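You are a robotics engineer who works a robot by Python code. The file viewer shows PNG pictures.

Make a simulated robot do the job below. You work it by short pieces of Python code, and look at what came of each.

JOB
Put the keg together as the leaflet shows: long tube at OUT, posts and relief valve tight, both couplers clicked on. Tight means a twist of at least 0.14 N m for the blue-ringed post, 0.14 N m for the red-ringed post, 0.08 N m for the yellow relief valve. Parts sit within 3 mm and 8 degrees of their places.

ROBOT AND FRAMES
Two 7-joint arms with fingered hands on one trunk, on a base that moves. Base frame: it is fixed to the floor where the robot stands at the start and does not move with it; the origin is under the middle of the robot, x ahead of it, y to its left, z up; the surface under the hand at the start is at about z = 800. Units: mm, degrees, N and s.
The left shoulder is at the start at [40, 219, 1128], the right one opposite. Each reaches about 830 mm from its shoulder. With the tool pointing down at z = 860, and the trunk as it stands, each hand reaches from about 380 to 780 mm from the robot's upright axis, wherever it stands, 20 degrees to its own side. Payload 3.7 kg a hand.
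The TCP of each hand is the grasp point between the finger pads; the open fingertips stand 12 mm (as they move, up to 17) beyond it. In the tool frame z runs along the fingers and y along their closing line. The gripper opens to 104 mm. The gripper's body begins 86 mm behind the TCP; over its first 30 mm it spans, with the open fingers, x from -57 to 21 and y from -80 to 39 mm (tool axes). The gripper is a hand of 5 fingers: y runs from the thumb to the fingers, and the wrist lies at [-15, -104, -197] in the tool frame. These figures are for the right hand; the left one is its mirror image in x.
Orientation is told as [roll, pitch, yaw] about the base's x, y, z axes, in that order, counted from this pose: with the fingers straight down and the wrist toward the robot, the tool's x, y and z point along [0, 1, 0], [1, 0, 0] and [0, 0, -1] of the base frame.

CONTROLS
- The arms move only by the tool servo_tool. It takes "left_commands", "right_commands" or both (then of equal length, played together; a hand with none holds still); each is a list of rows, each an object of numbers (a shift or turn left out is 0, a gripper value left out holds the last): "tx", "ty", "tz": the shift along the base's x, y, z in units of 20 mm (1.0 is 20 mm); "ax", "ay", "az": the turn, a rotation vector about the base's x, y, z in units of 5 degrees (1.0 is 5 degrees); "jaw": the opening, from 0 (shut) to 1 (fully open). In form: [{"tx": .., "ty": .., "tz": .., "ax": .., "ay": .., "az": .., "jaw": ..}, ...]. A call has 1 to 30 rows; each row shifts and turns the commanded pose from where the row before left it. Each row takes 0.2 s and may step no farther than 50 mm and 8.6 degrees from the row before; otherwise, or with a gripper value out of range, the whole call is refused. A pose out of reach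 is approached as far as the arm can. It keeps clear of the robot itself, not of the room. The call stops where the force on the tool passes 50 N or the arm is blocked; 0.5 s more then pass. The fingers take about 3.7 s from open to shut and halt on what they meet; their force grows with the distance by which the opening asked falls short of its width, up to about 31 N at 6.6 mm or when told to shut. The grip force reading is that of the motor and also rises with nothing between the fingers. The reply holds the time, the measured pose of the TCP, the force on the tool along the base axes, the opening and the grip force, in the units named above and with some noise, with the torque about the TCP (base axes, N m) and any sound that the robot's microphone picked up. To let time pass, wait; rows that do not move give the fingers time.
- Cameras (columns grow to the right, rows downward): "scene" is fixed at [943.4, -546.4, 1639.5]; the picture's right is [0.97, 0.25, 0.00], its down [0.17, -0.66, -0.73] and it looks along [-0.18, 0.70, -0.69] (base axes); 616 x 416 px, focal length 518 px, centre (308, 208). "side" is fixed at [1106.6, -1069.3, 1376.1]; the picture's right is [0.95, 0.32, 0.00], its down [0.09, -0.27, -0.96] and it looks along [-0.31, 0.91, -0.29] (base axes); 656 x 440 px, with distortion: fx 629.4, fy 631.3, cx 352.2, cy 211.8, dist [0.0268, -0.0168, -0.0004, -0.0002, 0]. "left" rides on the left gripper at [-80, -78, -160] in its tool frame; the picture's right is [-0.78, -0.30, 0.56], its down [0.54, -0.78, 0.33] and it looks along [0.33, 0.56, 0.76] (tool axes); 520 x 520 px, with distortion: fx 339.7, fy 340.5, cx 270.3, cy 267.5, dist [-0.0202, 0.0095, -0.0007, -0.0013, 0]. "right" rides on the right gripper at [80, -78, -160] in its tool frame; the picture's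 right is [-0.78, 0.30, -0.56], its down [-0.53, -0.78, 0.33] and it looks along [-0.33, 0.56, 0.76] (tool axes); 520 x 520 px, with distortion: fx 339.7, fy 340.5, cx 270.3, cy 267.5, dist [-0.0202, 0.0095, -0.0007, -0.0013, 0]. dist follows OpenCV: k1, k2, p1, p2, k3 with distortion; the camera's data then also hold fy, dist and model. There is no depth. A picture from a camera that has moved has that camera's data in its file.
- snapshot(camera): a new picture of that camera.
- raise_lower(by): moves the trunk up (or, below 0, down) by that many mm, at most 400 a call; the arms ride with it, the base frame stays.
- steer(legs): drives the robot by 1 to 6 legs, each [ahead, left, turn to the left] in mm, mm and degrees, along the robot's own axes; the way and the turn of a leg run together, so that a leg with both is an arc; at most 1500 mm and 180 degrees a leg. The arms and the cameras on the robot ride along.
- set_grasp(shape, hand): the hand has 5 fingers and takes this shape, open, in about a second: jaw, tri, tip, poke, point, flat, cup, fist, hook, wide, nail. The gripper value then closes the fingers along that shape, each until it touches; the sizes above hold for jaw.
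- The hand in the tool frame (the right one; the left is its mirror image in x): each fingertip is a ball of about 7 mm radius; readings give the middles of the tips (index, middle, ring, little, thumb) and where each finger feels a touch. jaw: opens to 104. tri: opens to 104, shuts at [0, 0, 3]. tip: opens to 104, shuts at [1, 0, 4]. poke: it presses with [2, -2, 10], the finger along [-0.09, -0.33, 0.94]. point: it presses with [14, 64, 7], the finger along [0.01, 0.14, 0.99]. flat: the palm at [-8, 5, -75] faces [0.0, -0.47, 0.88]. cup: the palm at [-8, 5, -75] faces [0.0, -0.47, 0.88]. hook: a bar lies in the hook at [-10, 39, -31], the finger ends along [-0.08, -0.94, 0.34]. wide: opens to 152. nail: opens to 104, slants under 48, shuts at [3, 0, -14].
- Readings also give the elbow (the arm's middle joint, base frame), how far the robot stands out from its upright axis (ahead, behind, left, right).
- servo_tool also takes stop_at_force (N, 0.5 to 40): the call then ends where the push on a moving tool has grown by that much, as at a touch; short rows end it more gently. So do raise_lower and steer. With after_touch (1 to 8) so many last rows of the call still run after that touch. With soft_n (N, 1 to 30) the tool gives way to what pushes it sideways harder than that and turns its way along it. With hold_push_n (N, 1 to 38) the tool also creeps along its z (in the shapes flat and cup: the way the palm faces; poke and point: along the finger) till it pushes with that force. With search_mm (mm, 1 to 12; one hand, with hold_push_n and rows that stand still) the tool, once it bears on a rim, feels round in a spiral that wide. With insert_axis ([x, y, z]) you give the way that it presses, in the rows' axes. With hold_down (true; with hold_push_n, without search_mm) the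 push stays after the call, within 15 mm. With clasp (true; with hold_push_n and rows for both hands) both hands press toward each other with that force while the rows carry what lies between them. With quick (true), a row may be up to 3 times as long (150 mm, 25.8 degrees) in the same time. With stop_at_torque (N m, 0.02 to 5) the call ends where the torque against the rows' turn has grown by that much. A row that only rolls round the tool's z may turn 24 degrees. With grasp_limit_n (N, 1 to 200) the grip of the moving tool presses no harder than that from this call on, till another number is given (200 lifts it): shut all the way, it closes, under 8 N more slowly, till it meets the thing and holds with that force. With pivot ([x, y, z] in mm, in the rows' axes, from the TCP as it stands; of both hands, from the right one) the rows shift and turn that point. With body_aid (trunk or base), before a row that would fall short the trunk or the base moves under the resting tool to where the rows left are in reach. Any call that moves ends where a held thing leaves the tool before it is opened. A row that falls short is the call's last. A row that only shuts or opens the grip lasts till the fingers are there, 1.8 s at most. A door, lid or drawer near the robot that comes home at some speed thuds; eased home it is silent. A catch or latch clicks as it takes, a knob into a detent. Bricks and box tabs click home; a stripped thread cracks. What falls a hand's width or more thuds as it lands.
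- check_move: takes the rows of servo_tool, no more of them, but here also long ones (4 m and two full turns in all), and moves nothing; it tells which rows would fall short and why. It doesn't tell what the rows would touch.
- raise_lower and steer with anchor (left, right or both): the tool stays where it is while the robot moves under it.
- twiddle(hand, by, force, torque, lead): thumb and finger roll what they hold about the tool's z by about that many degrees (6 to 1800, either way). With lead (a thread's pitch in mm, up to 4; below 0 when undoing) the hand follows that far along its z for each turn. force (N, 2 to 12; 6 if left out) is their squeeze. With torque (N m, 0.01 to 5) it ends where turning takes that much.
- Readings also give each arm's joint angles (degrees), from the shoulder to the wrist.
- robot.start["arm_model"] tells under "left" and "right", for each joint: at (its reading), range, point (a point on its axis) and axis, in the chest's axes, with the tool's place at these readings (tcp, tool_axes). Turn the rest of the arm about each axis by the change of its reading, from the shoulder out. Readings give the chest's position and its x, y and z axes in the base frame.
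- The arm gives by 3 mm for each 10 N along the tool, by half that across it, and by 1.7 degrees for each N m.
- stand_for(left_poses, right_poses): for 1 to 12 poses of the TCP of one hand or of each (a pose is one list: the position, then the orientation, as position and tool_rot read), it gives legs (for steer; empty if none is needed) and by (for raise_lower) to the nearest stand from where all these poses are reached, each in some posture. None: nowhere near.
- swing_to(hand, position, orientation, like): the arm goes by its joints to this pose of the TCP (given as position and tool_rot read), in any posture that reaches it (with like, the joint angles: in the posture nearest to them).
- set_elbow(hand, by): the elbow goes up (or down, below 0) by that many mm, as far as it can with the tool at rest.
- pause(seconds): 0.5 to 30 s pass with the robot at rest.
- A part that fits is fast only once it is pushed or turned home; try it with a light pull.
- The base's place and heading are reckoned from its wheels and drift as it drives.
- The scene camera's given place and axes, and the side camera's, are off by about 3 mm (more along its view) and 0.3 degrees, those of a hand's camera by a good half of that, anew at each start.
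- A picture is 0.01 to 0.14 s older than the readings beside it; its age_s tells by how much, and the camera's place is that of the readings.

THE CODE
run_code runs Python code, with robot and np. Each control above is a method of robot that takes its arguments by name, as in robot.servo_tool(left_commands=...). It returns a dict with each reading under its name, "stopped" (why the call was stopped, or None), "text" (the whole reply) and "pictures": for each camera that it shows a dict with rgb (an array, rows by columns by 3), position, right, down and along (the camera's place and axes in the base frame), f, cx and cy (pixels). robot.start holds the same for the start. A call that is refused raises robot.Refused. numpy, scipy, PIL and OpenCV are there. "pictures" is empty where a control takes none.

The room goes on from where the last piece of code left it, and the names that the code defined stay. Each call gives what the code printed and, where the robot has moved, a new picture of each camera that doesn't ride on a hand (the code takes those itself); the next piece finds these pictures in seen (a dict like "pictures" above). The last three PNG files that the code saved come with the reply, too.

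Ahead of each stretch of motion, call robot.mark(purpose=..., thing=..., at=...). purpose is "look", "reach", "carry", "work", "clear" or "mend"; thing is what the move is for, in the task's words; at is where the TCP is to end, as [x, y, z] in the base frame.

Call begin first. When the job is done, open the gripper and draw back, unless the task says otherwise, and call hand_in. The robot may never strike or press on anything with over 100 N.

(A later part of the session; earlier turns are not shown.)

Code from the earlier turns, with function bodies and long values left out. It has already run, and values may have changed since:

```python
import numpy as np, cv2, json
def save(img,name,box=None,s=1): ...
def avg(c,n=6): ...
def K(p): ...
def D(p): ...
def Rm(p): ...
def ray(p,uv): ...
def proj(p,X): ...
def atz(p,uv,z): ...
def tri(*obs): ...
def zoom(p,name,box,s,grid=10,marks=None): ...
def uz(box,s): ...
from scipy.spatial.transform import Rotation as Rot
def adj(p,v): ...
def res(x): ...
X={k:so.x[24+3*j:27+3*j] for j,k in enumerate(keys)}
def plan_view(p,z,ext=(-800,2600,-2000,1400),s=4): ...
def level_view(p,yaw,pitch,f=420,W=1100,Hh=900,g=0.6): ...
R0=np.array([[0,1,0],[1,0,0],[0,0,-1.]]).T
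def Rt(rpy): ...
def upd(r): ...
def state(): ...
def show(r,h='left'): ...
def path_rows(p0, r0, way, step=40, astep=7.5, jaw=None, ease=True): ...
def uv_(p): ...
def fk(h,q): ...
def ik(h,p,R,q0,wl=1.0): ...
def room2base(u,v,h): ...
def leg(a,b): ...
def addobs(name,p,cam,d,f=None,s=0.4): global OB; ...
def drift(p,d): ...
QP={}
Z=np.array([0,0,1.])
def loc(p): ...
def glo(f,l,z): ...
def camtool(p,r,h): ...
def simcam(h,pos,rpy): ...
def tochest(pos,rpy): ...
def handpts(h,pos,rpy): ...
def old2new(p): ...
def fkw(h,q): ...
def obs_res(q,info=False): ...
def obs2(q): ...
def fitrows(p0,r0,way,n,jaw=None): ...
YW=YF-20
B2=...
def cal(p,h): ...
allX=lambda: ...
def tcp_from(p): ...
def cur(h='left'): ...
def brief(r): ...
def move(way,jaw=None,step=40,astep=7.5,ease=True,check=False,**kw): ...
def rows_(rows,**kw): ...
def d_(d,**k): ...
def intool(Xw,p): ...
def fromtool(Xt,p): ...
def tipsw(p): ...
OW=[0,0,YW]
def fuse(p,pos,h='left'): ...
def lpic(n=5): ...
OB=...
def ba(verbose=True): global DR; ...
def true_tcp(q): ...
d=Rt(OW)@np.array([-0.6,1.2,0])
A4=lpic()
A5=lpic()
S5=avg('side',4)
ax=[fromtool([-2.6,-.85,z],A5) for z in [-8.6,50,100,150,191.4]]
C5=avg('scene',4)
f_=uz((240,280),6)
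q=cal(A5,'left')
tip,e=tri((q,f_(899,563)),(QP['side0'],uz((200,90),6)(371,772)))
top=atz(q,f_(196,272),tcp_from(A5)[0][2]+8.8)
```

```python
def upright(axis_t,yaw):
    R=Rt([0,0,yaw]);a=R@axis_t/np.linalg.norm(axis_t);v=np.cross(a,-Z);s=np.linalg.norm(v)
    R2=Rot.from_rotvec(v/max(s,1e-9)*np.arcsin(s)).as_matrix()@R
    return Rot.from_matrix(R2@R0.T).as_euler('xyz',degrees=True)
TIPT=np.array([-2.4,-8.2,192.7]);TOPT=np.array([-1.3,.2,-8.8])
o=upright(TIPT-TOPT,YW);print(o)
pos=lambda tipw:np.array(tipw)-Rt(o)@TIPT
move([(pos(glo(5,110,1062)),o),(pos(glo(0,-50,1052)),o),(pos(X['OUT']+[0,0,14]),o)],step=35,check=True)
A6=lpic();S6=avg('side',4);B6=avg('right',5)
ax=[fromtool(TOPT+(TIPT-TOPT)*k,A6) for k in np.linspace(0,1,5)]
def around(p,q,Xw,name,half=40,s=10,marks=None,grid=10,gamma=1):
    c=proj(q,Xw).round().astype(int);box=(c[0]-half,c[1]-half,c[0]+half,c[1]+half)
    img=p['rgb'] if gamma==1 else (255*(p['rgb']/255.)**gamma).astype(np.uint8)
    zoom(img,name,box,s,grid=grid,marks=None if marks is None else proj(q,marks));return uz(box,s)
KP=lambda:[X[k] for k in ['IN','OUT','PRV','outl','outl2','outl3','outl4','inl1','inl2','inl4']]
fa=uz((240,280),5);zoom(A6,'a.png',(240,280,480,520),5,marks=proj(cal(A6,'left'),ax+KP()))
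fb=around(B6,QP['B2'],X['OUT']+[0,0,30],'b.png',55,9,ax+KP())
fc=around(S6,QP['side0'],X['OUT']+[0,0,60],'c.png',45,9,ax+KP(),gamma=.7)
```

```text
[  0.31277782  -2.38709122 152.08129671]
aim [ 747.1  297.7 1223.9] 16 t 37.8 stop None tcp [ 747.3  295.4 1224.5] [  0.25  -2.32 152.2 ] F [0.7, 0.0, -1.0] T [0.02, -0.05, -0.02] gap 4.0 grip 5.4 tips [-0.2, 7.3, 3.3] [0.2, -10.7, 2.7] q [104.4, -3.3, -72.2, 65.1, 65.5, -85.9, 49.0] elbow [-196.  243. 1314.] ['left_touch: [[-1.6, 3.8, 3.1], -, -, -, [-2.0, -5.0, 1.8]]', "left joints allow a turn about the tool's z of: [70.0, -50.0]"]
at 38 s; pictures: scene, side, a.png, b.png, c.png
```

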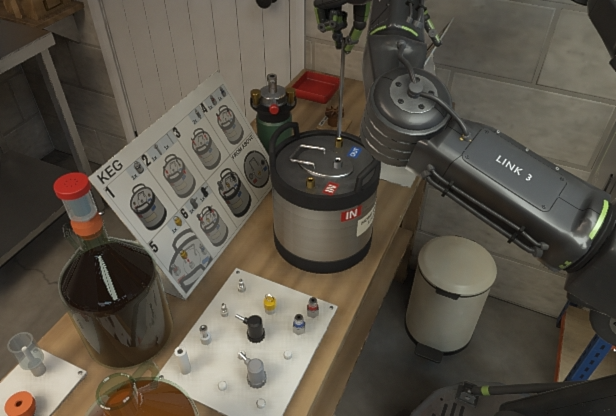

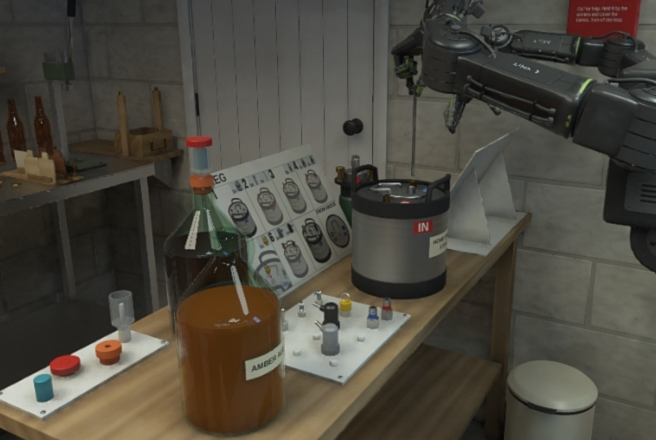

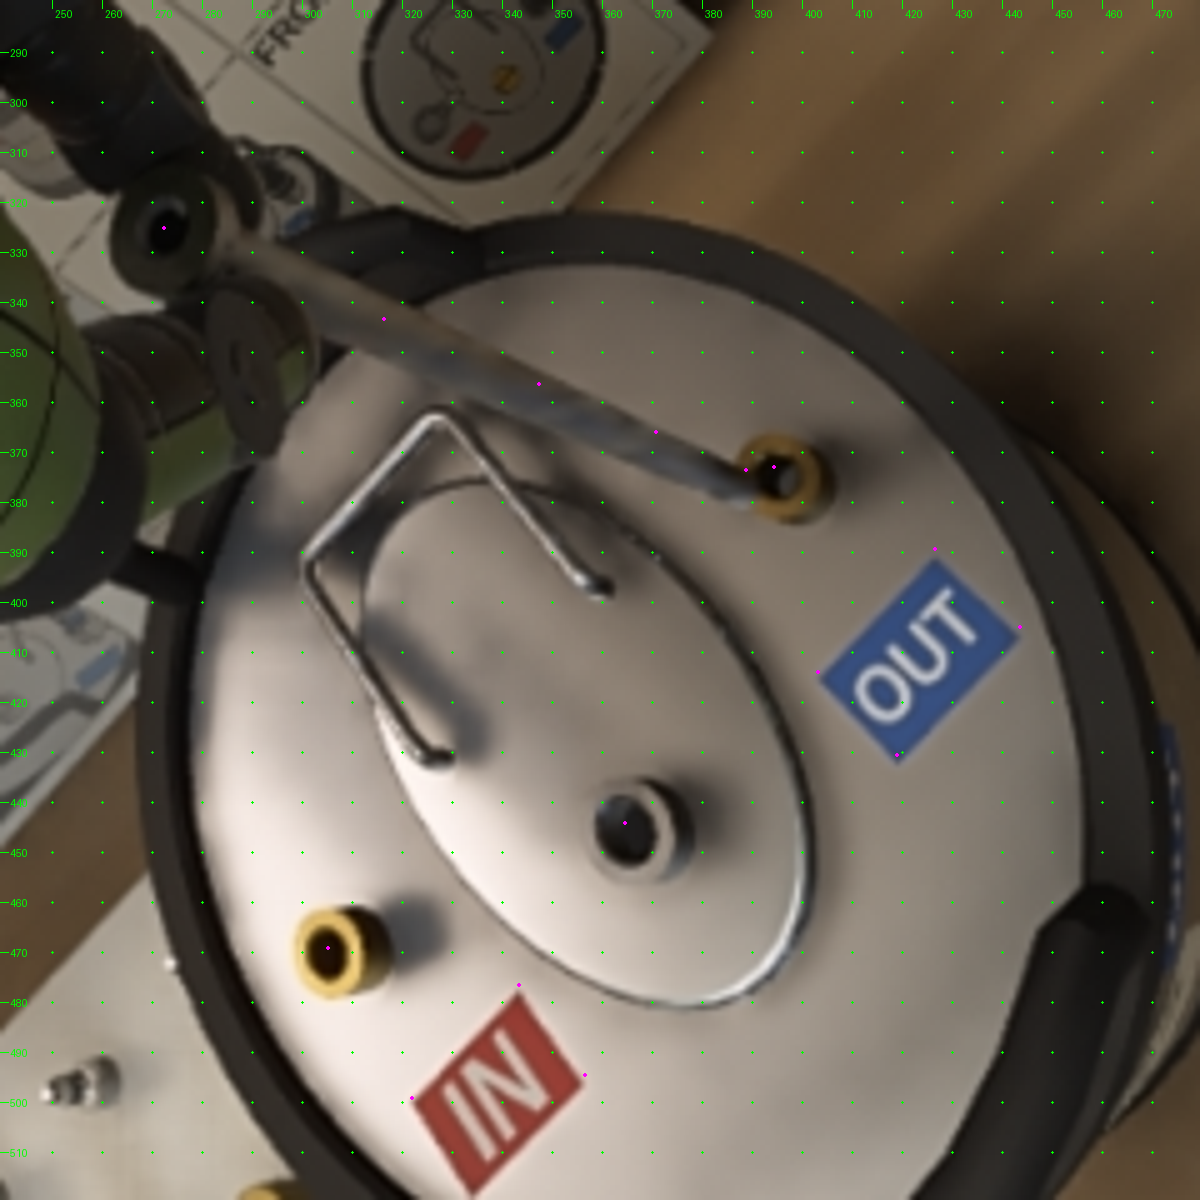

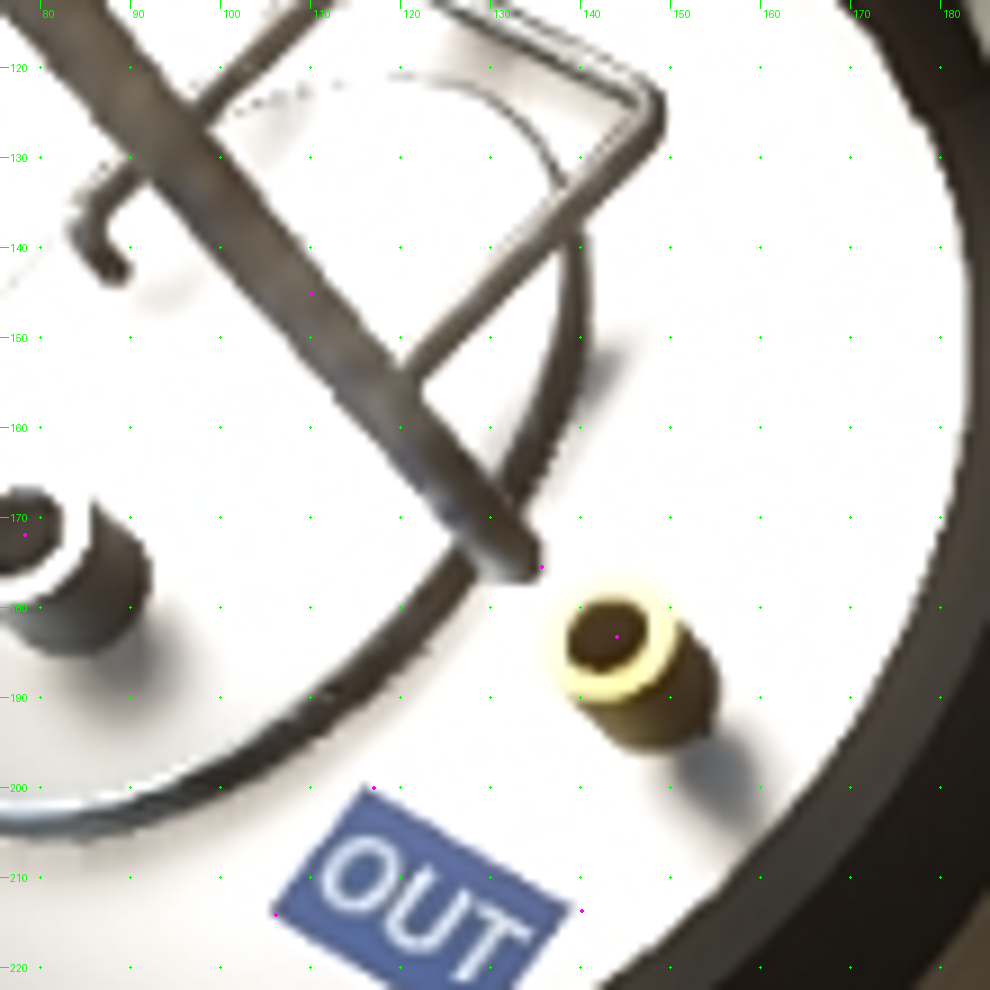

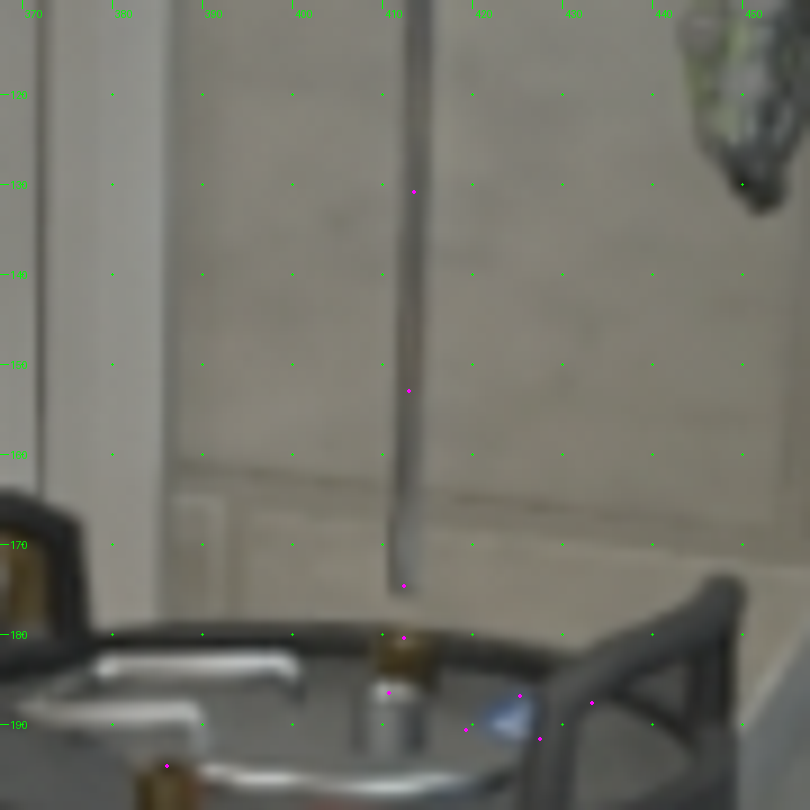

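```python
addobs('A6',A6,'left',dict(IN=(328,953),PRV=(626,831),OUT=(773,475),outl=(817,680),outl2=(897,766),outl3=(935,556),outl4=(1021,637),inl1=(519,990),inl2=(586,1083),inl4=(412,1103),pop2=(46,1095)),fa,s=.3)
addobs('B6',B6,'right',dict(OUT=(607,635),outl=(364,785),outl2=(268,911),outl3=(573,908),PRV=(18,532),tip=(514,556)),fb,s=.3)
OB.append(('A6','tip',np.array(fa(741,488)),.6));OB.append(('side0','tip',np.array(fc(403,592)),.4));X['tip']=ax[-1]
ba(['IN','OUT','PRV','tip','outl','outl2','outl3','outl4','inl1','inl2','inl4','pop2'])
print(X['OUT']-X['tip'])
t,o_=true_tcp(QP['A6']);print(t,o_,(X['tip']-t)@Rt(o_),'top',t+Rt(o_)@TOPT)
C6=avg('scene',4)
def circ(c,r,n=24): a=np.linspace(0,2*np.pi,n,endpoint=False);return list(np.array(c)+r*np.c_[np.cos(a),np.sin(a),0*a])
mk=circ(X['OUT'],4.6)+circ(X['OUT'],7.5)+circ(X['tip'],3.8)
fa=around(A6,QP['A6'],X['OUT'],'a.png',25,16,mk,gamma=.6)
fb=around(B6,QP['B6'],X['OUT'],'b.png',25,16,mk)
fc=around(C6,QP['scene0'],X['OUT'],'c.png',25,16,mk,gamma=.6)
```

```text
cost 328.3 155 drift [-28.65 -11.65   2.38] {'scene': [-0.11, 0.28, 3.15, -0.14, -0.15, 0.28], 'side': [-0.46, 0.76, 2.76, 0.17, -0.02, -0.1], 'left': [-2.1, 0.28, 2.31, 0.04, -0.12, 0.23], 'right': [1.19, 0.5, 1.62, -0.0, -0.01, -0.07]}
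IN [ 729.5  161.5 1018.4] {'scene0': [0.4, 0.0], 'side0': [-0.0, 0.2], 'left0': [-0.8, 0.4], 'B2': [0.1, -0.0], 'A6': [-0.1, 0.2]}
OUT [ 747.7  299.1 1017.2] {'scene0': [-0.0, 0.7], 'side0': [-0.3, 0.0], 'left0': [0.1, -0.0], 'B2': [-0.1, -0.0], 'A6': [0.2, -0.0], 'B6': [0.1, -0.2]}
PRV [ 764.3  226.7 1022.6] {'scene0': [0.1, 0.5], 'side0': [-0.5, 0.4], 'left0': [-0.4, -0.4], 'B2': [0.1, 0.0], 'A6': [-0.0, -0.1], 'B6': [-0.1, 0.0]}
inl1 [ 760.5  181.9 1004.2] {'scene0': [0.2, -0.0], 'left0': [-0.2, 0.1], 'B2': [0.3, -0.1], 'A6': [-0.1, 0.3]}
inl2 [ 780.1  179.7 1004.6] {'scene0': [-0.0, 0.2], 'left0': [-0.3, 0.5], 'B2': [-0.1, 0.1], 'A6': [-0.1, 0.1]}
inl4 [ 755.9  148.  1003.6] {'scene0': [-0.0, -0.3], 'left0': [-0.2, 0.6], 'B2': [0.1, 0.1], 'A6': [-0.2, 0.4]}
outl [ 772.4  270.5 1003.1] {'scene0': [-0.0, -0.2], 'left0': [0.2, -0.5], 'B2': [0.1, -0.1], 'A6': [0.1, 0.1], 'B6': [0.2, -0.1]}
outl2 [ 792.   267.9 1003.2] {'scene0': [-0.3, -0.0], 'left0': [0.2, -0.1], 'B2': [-0.2, 0.2], 'A6': [-0.0, -0.4], 'B6': [-0.1, 0.1]}
outl3 [ 777.2  304.4 1004. ] {'B2': [-0.0, -0.1], 'scene0': [0.1, 0.3], 'left0': [-0.2, -0.0], 'A6': [0.0, 0.1], 'B6': [0.1, -0.1]}
outl4 [ 796.8  301.9 1004.3] {'B2': [-0.2, 0.2], 'scene0': [-0.2, 0.2], 'left0': [0.0, 0.1], 'A6': [-0.1, -0.2]}
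pop2 [639.9  17.8 900.2] {'scene0': [1.0, -14.0], 'side0': [2.9, -24.6], 'left0': [2.1, -37.2], 'A1': [-9.7, 2.0], 'A6': [1.0, -6.2]}
tip [ 748.3  294.2 1032. ] {'B6': [-0.0, 0.1], 'A6': [-0.2, -0.1], 'side0': [-0.1, -0.1]}
[ -0.50653893   4.87130856 -14.80920602]
[ 746.62983042  295.48771872 1224.32643829] [  0.18306466  -2.37113199 152.1471438 ] [ -0.26038929  -9.97437198 192.04382523] top [ 747.39539221  296.5853122  1233.12298328]
at 38 s; pictures: a.png, b.png, c.png
```

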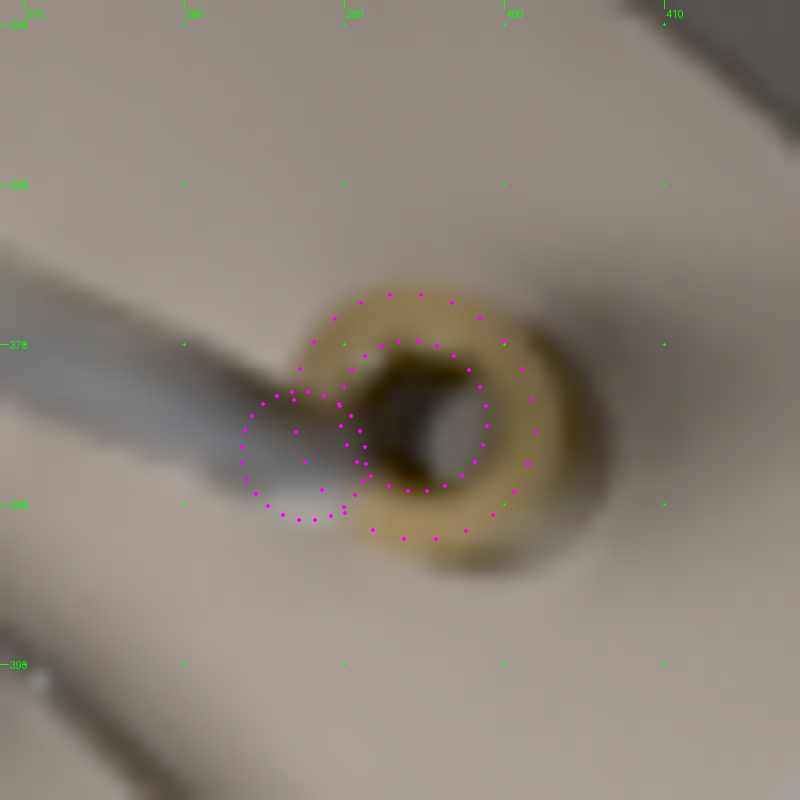

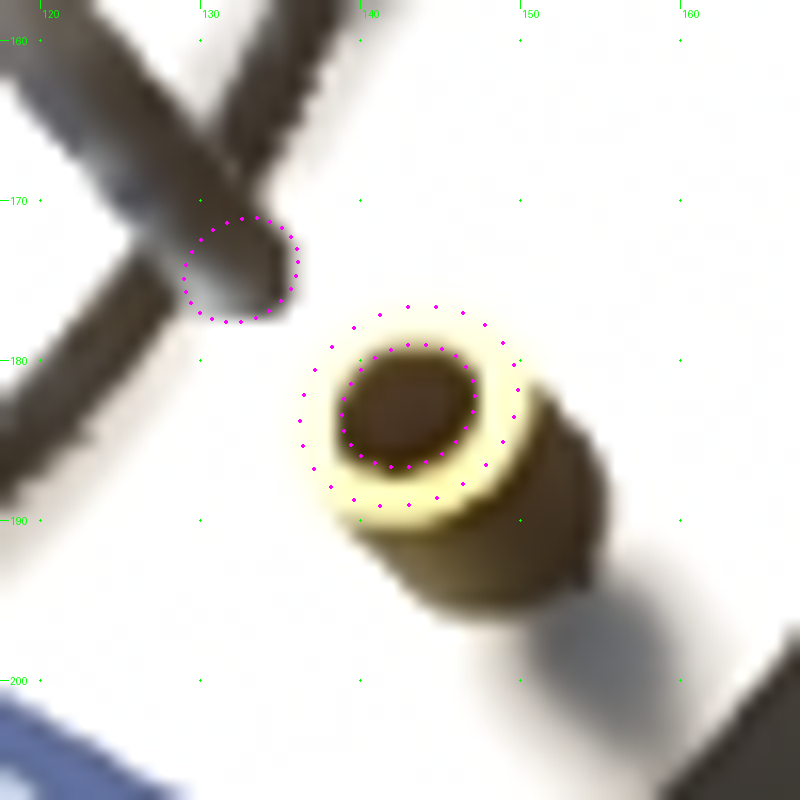

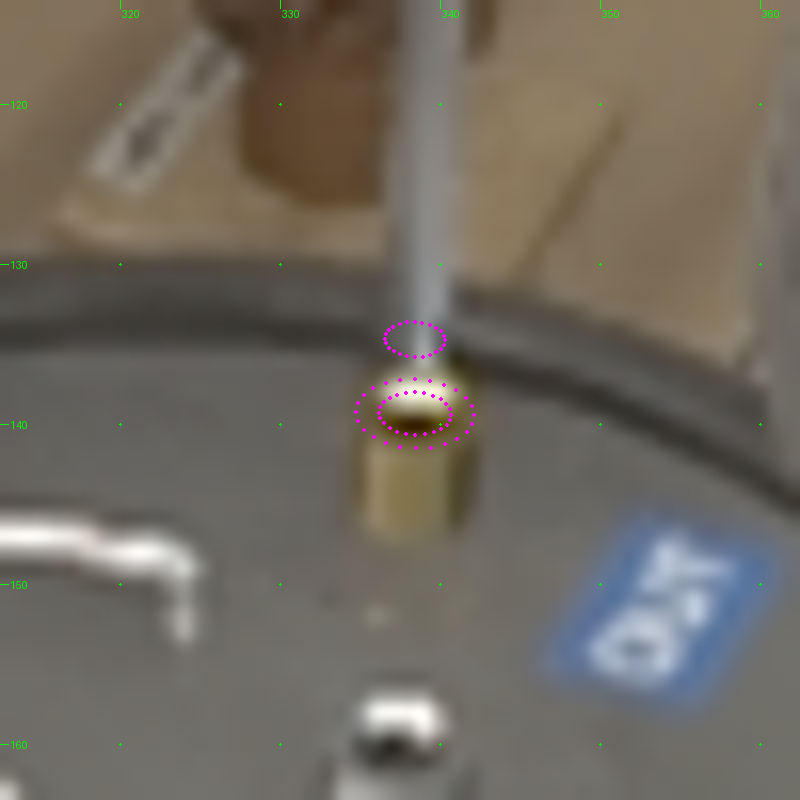

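```python
OB=[(o[0],'pop1',o[2],.6) if o[:2]==('A6','pop2') else o for o in OB];X['pop2']=np.array([628.,31,837])
ba(['IN','OUT','PRV','tip','pop1','pop2'])
d=X['OUT']-X['tip'];print(d)
assert abs(d[1]-4.9)<1
rows_([d_([d[0]*.6,d[1]*.6,-4]),d_([d[0]*.4,d[1]*.4,-5]),d_([0,0,-2.5])])
A7=lpic();B7=avg('right',5)
def shiftfit(p,ref,q,keys,half=9):
    # same viewpoint: carry landmark pixels over by local alignment
    g=cv2.cvtColor(p['rgb'],cv2.COLOR_RGB2GRAY).astype(np.float32);g0=cv2.cvtColor(ref['rgb'],cv2.COLOR_RGB2GRAY).astype(np.float32);out=[]
    for k in keys:
        c=proj(q,X[k]).round().astype(int)
        T=cv2.resize(g0[c[1]-half:c[1]+half,c[0]-half:c[0]+half],None,fx=10,fy=10,interpolation=cv2.INTER_CUBIC);I=cv2.resize(g[c[1]-half-5:c[1]+half+5,c[0]-half-5:c[0]+half+5],None,fx=10,fy=10,interpolation=cv2.INTER_CUBIC)
        m=cv2.matchTemplate(I,T,cv2.TM_CCOEFF_NORMED);_,v,_,l=cv2.minMaxLoc(m)
        if v>.9: out.append(np.array(l)/10-5)
    return np.median(out,0),len(out)
def rcam(B):
    s,n=shiftfit(B,B2,QP['B2'],['outl','outl2','outl3','outl4','inl1','inl2','inl4'],7);q=dict(QP['B2']);q['cx']+=s[0];q['cy']+=s[1];print('right shift',s,n);return q
qb=rcam(B7)
mk=circ(X['OUT'],4.8)+circ(X['OUT']+[0,0,3.3],3.8)+[X['OUT']+[0,0,z] for z in range(5,80,5)]
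fa=around(A7,cal(A7,'left'),X['OUT'],'a.png',40,11,mk+KP(),gamma=.6)
fb=around(B7,qb,X['OUT'],'b.png',25,16,mk)
```

```text
cost 41.8 155 drift [-28.05 -12.66   2.36] {'scene': [-0.15, 0.07, 3.67, -0.11, -0.14, 0.28], 'side': [-0.56, 0.85, 2.21, 0.2, -0.0, -0.03], 'left': [-1.2, -0.26, 1.92, 0.16, 0.0, 0.12], 'right': [0.07, 0.6, 0.77, 0.02, -0.09, -0.06]}
IN [ 729.8  159.9 1017.9] {'scene0': [0.2, 0.2], 'side0': [-0.0, 0.2], 'left0': [-0.5, 0.3], 'B2': [0.0, -0.0], 'A6': [-0.0, 0.1]}
OUT [ 748.1  298.1 1017. ] {'scene0': [-0.1, 0.6], 'side0': [-0.2, -0.2], 'left0': [0.1, 0.1], 'B2': [-0.1, -0.0], 'A6': [0.2, 0.0], 'B6': [0.1, -0.2]}
PRV [ 764.8  225.6 1022.3] {'scene0': [0.0, 0.5], 'side0': [-0.4, 0.3], 'left0': [-0.3, -0.5], 'B2': [0.1, 0.0], 'A6': [-0.1, -0.1], 'B6': [-0.1, 0.1]}
pop1 [618.  -32.3 838.4] {'scene0': [0.1, -0.3], 'side0': [0.7, 0.9], 'right0': [0.7, -0.0], 'A1': [-0.1, 0.1], 'A2': [0.2, 0.0], 'A3': [-0.3, -0.2], 'A6': [0.5, 0.2]}
pop2 [627.   31.3 837.4] {'scene0': [0.1, -0.1], 'side0': [0.4, 0.0], 'left0': [0.9, -0.1], 'A1': [0.2, -0.1]}
tip [ 748.5  293.1 1031.6] {'B6': [0.0, 0.1], 'A6': [-0.4, 0.0], 'side0': [-0.1, -0.2]}
[ -0.42438226   5.0097814  -14.6183581 ]
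t 38.9 stop None tcp [ 745.4  300.  1213.2] [  0.19  -2.41 152.14] F [-1.0, -1.0, -0.1] T [0.02, 0.0, -0.05] gap 4.0 grip 5.2 tips [-0.2, 7.3, 3.3] [0.2, -10.7, 2.7] q [106.3, -2.8, -78.2, 65.5, 69.5, -81.7, 51.2] elbow [-197.  247. 1321.] ['left_touch: [[-1.6, 2.8, 3.1], -, -, -, [-2.0, -5.2, 2.1]]', "left joints allow a turn about the tool's z of: [70.0, -50.0]"]
right shift [-0.8 -0.1] 7
at 39 s; pictures: scene, side, a.png, b.png
```

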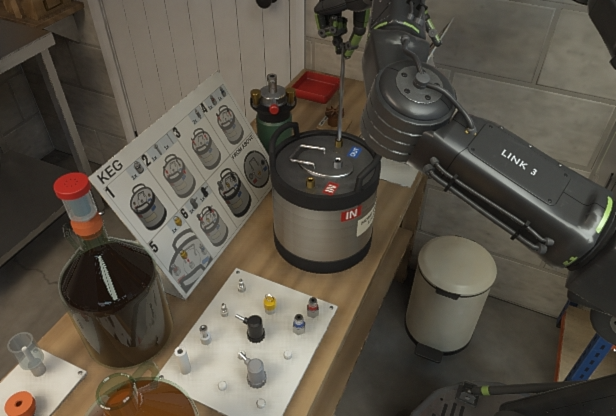

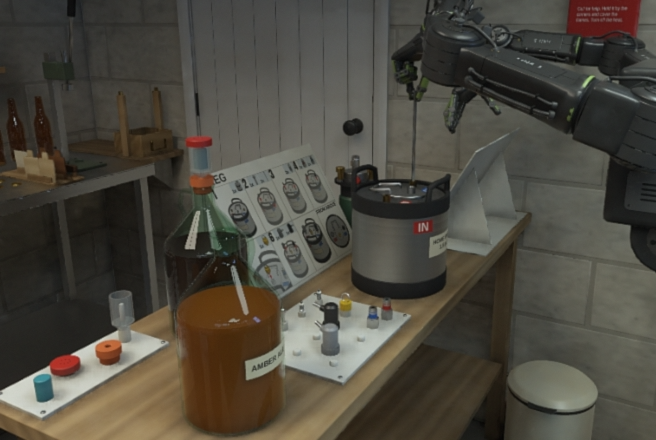

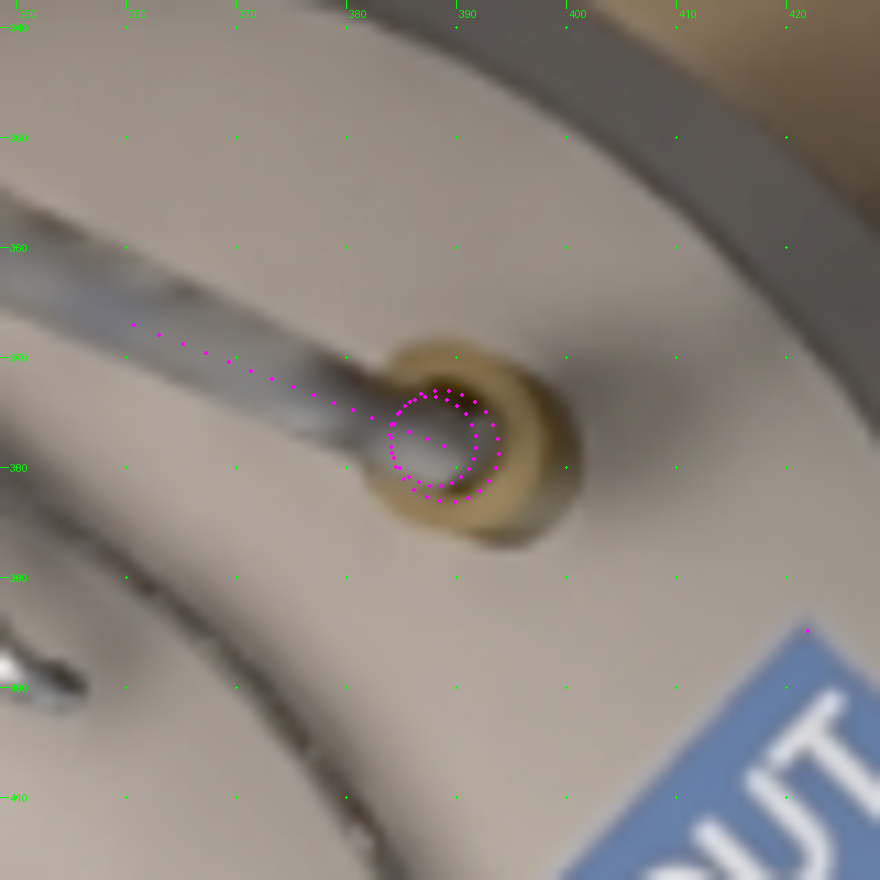

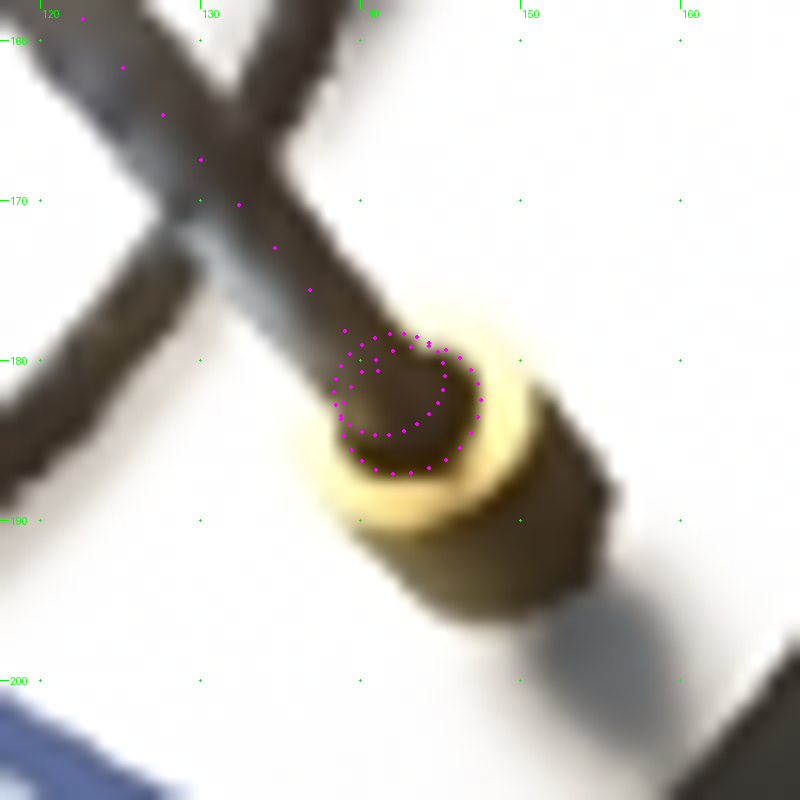

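```python
r=rows_([d_([0,0,-3])]*3+[d_([0,0,-5])]*3,stop_at_force=2.5)
A8=lpic(3);B8=avg('right',3);qb=rcam(B8)
mk=circ(X['OUT'],4.8)+[X['OUT']+[0,0,z] for z in range(5,190,10)]
zoom(A8,'a.png',(240,280,440,420),5,marks=proj(cal(A8,'left'),mk))
fb=around(B8,qb,X['OUT']+[0,0,50],'b.png',60,7,mk)
```

```text
t 40.5 stop None tcp [ 745.5  299.2 1187.6] [  0.24  -2.37 152.29] F [0.6, -1.2, 0.2] T [-0.01, 0.01, -0.01] gap 4.0 grip 5.6 tips [-0.2, 7.3, 3.3] [0.2, -10.7, 2.7] q [108.5, -1.4, -86.6, 68.3, 74.3, -75.7, 54.9] elbow [-198.  256. 1326.] ['left_touch: [[-2.4, 2.9, 3.2], -, -, -, [-1.6, -4.4, 1.6]]', "left joints allow a turn about the tool's z of: [80.0, -50.0]"]
right shift [-1.  -0.4] 7
at 41 s; pictures: scene, side, a.png, b.png
```

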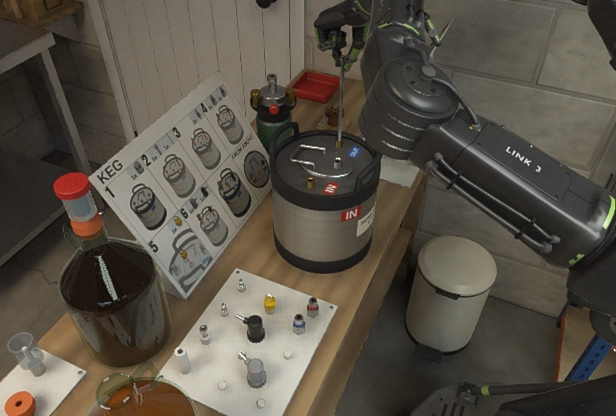

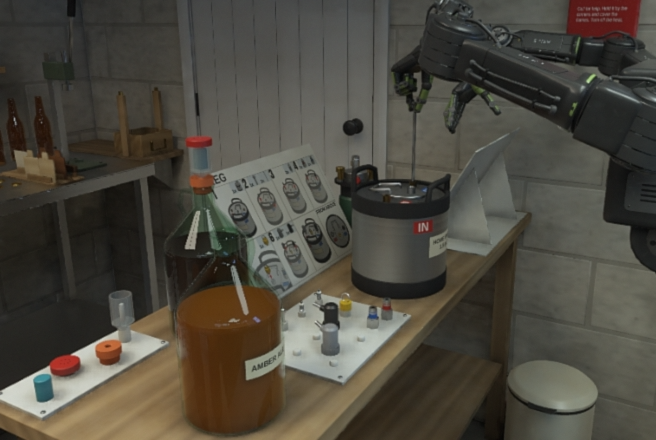

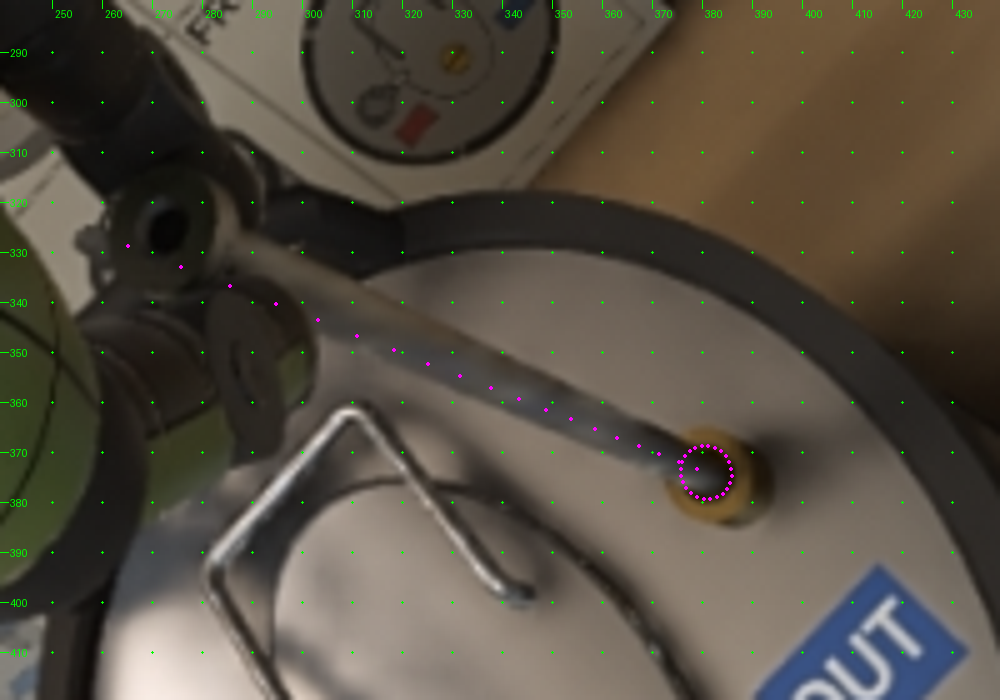

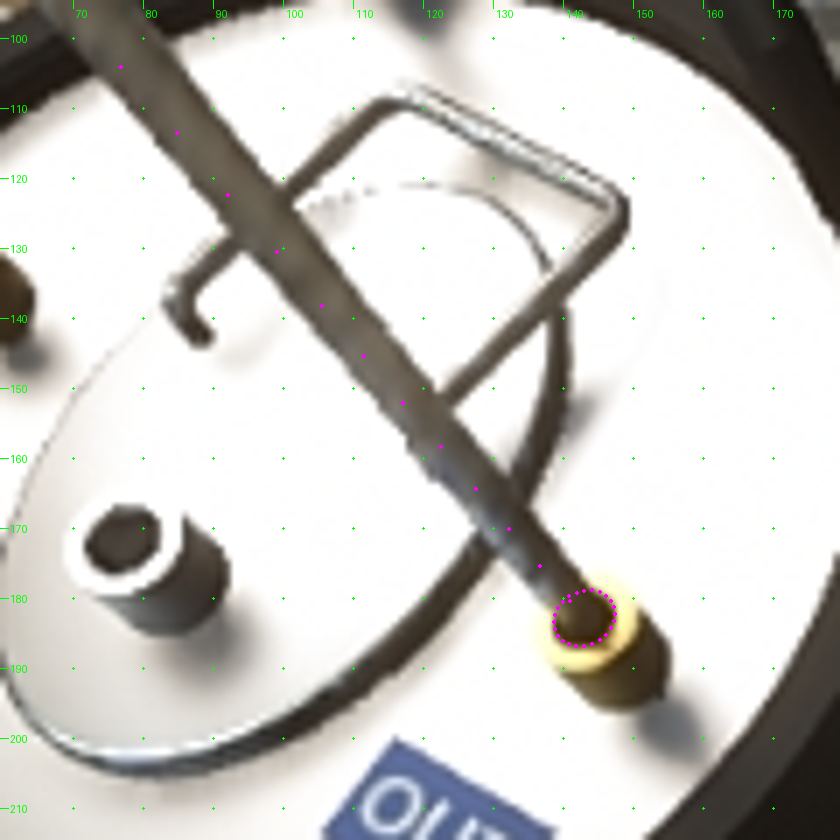

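```python
w=np.array([8,14,18,18,18,18,14,10.]);w/=w.sum()
r=rows_([d_(np.array([1.8,-2.5,-122])*k) for k in w])
r=rows_([d_([0,0,-5])]*7,stop_at_force=5)
A9=lpic(5);B9=avg('right',3);qb=rcam(B9)
mk=circ(X['OUT'],4.8)+[X['OUT']+[0,0,z] for z in range(5,30,5)]+KP()
zoom((255*(A9['rgb']/255.)**.7).astype(np.uint8),'a.png',(220,280,420,480),6,marks=proj(cal(A9,'left'),mk))
fb=around(B9,qb,X['OUT']+[0,0,20],'b.png',60,7,mk)
```

```text
t 42.5 stop None tcp [ 749.   298.1 1065.4] [  0.2   -2.48 152.22] F [0.0, -0.5, -0.2] T [-0.03, 0.05, 0.02] gap 4.0 grip 5.8 tips [-0.2, 7.3, 3.3] [0.2, -10.7, 2.7] q [97.8, 0.8, -94.7, 77.1, 63.1, -68.0, 65.6] elbow [-183.  267. 1271.] ['left_touch: [[-2.5, 2.7, 3.9], -, -, -, [-1.6, -5.0, 2.2]]', "left joints allow a turn about the tool's z of: [90.0, -60.0]"]
t 44.3 stop None tcp [ 747.9  296.7 1029.7] [  0.34  -2.33 152.28] F [-0.2, -0.2, -0.3] T [0.03, 0.01, 0.0] gap 4.0 grip 5.5 tips [-0.2, 7.3, 3.3] [0.2, -10.7, 2.7] q [94.4, 0.7, -96.5, 77.0, 59.5, -66.0, 67.3] elbow [-184.  266. 1249.] ['left_touch: [[-0.9, 3.9, 3.4], -, -, -, [-1.4, -5.2, 2.8]]', "left joints allow a turn about the tool's z of: [90.0, -60.0]"]
right shift [-1.  -0.3] 5
at 44 s; pictures: scene, side, a.png, b.png
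```

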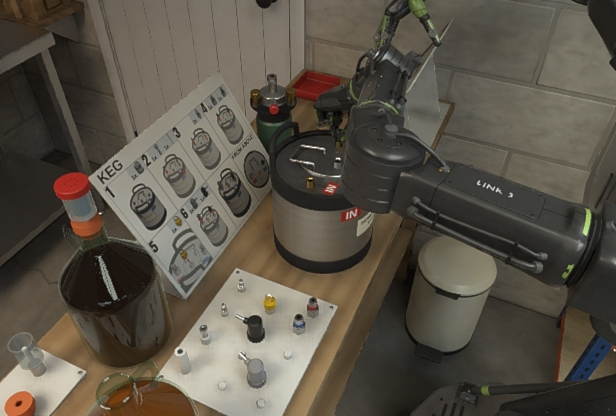

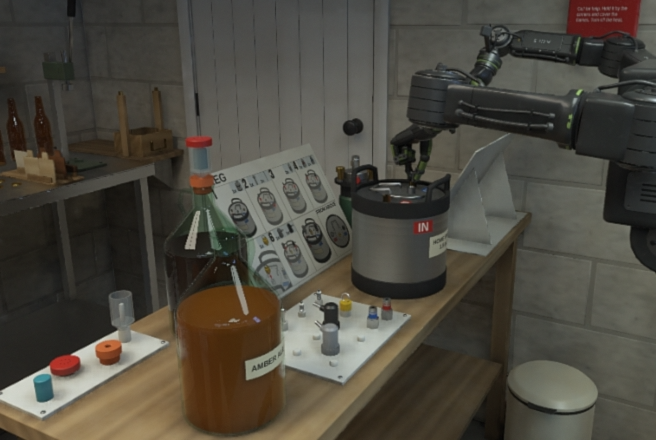

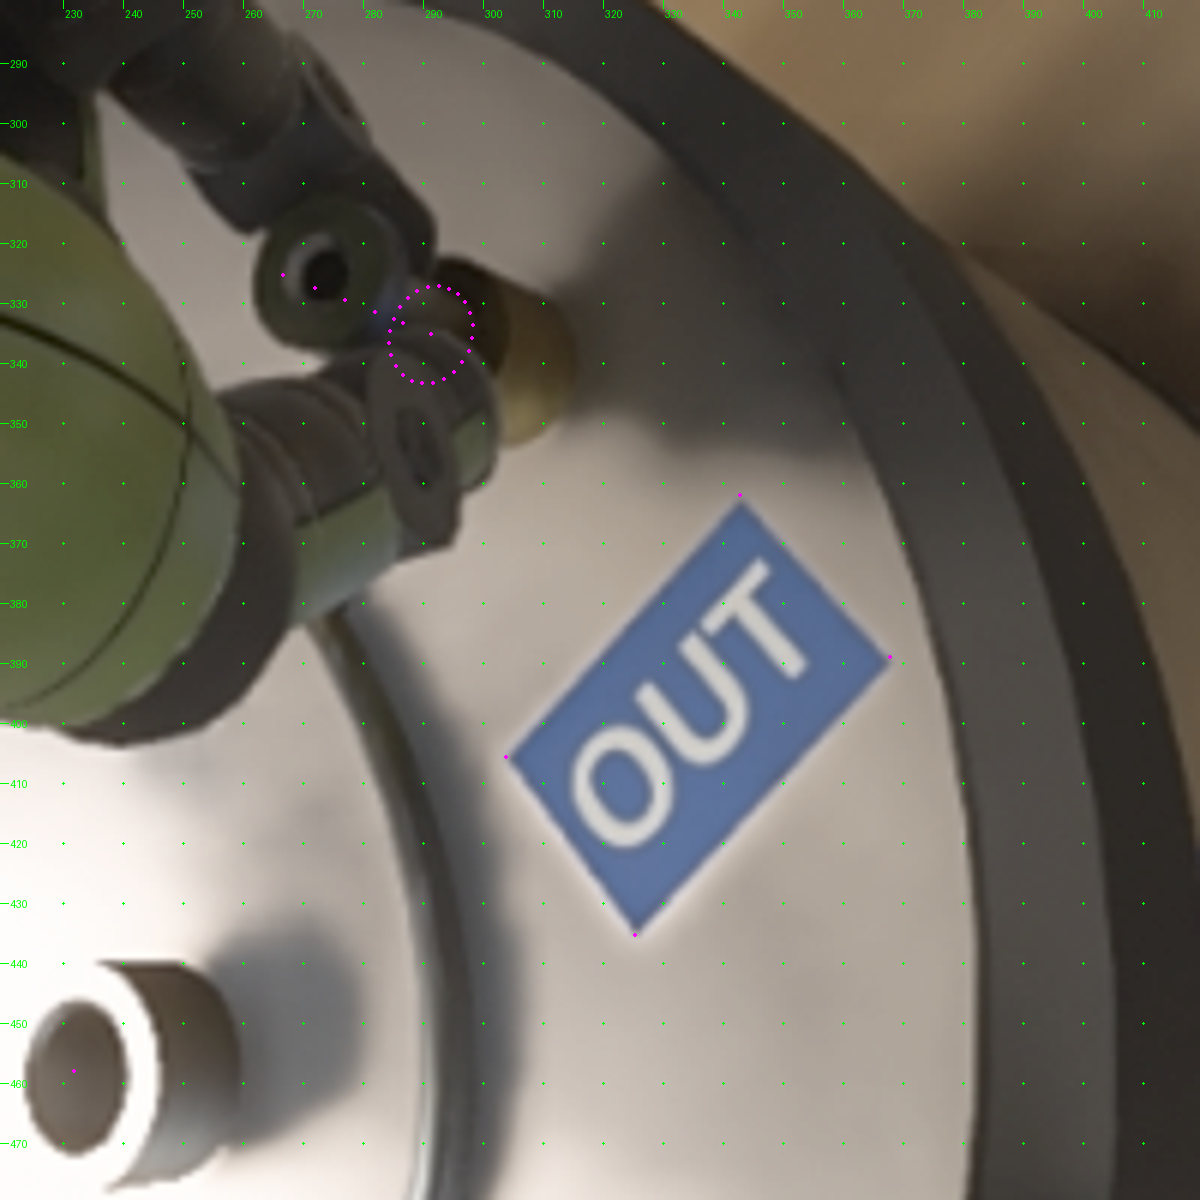

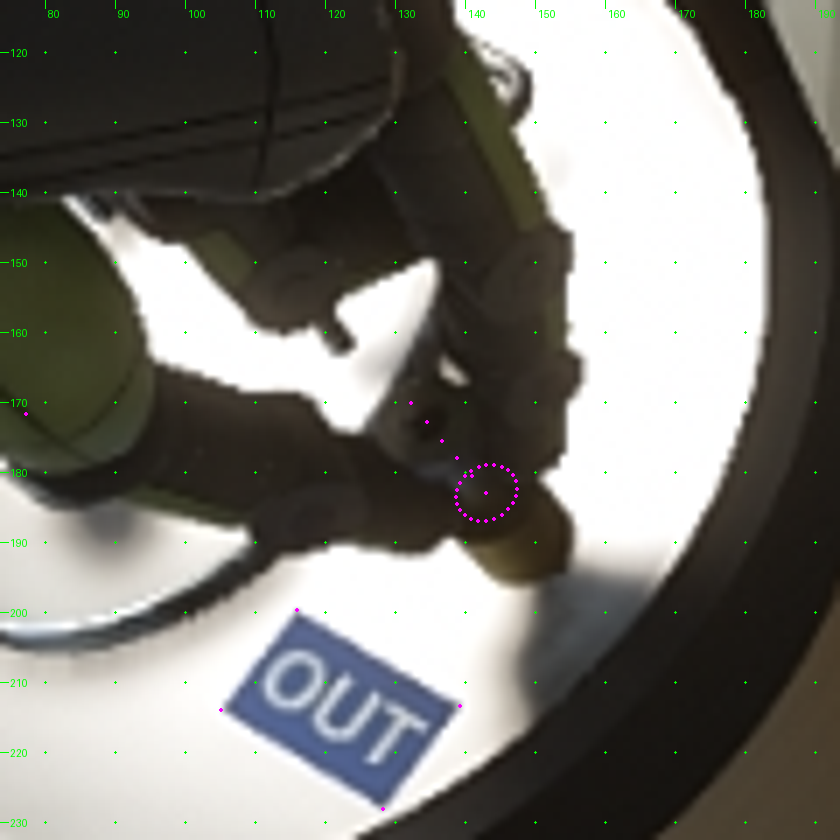

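```python
addobs('A9',A9,'left',dict(PRV=(76,1077),outl=(506,759),outl2=(636,934),outl3=(740,498),outl4=(892,660)),uz((220,280),6),s=.3)
robot.mark(purpose='clear',thing='long tube',at=[748,296,1070])
rows_([dict(jaw=0.25)])
rows_([d_([0,0,z]) for z in [8,16,14]])
A10=lpic(5);B10=avg('right',3);qb=rcam(B10);S10=avg('side',4)
mk=circ(X['OUT']+[0,0,3],7)+[X['OUT']+[0,0,z] for z in range(5,30,5)]+KP()
fa=around(A10,cal(A10,'left'),X['OUT'],'a.png',40,11,mk,gamma=.6)
fb=around(B10,qb,X['OUT'],'b.png',25,16,mk)
fc=around(S10,QP['side0'],X['OUT'],'c.png',25,16,gamma=.6)
```

```text
t 45.6 stop None tcp [ 747.9  296.7 1029.6] [  0.3   -2.32 152.27] F [0.3, 0.7, 0.3] T [-0.01, 0.03, 0.02] gap 27.5 grip 0.1 tips [-0.2, 21.1, 4.6] [-0.2, -21.1, 2.7] q [94.4, 0.7, -96.5, 77.1, 59.5, -66.0, 67.3] elbow [-180.  269. 1249.] ['left_mean force: [-0.06, -0.28, -0.13]', "left joints allow a turn about the tool's z of: [90.0, -60.0]"]
t 46.9 stop None tcp [ 747.7  298.6 1068.8] [  0.22  -2.24 152.16] F [0.5, 0.2, -0.8] T [0.01, -0.02, 0.01] gap 27.5 grip 0.0 tips [-0.2, 21.1, 4.6] [-0.2, -21.1, 2.7] q [98.3, 0.9, -94.6, 76.7, 63.8, -68.0, 65.1] elbow [-185.  268. 1274.] ["left joints allow a turn about the tool's z of: [90.0, -60.0]"]
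right shift [-1.  -0.2] 5
at 47 s; pictures: scene, side, a.png, b.png, c.png
```

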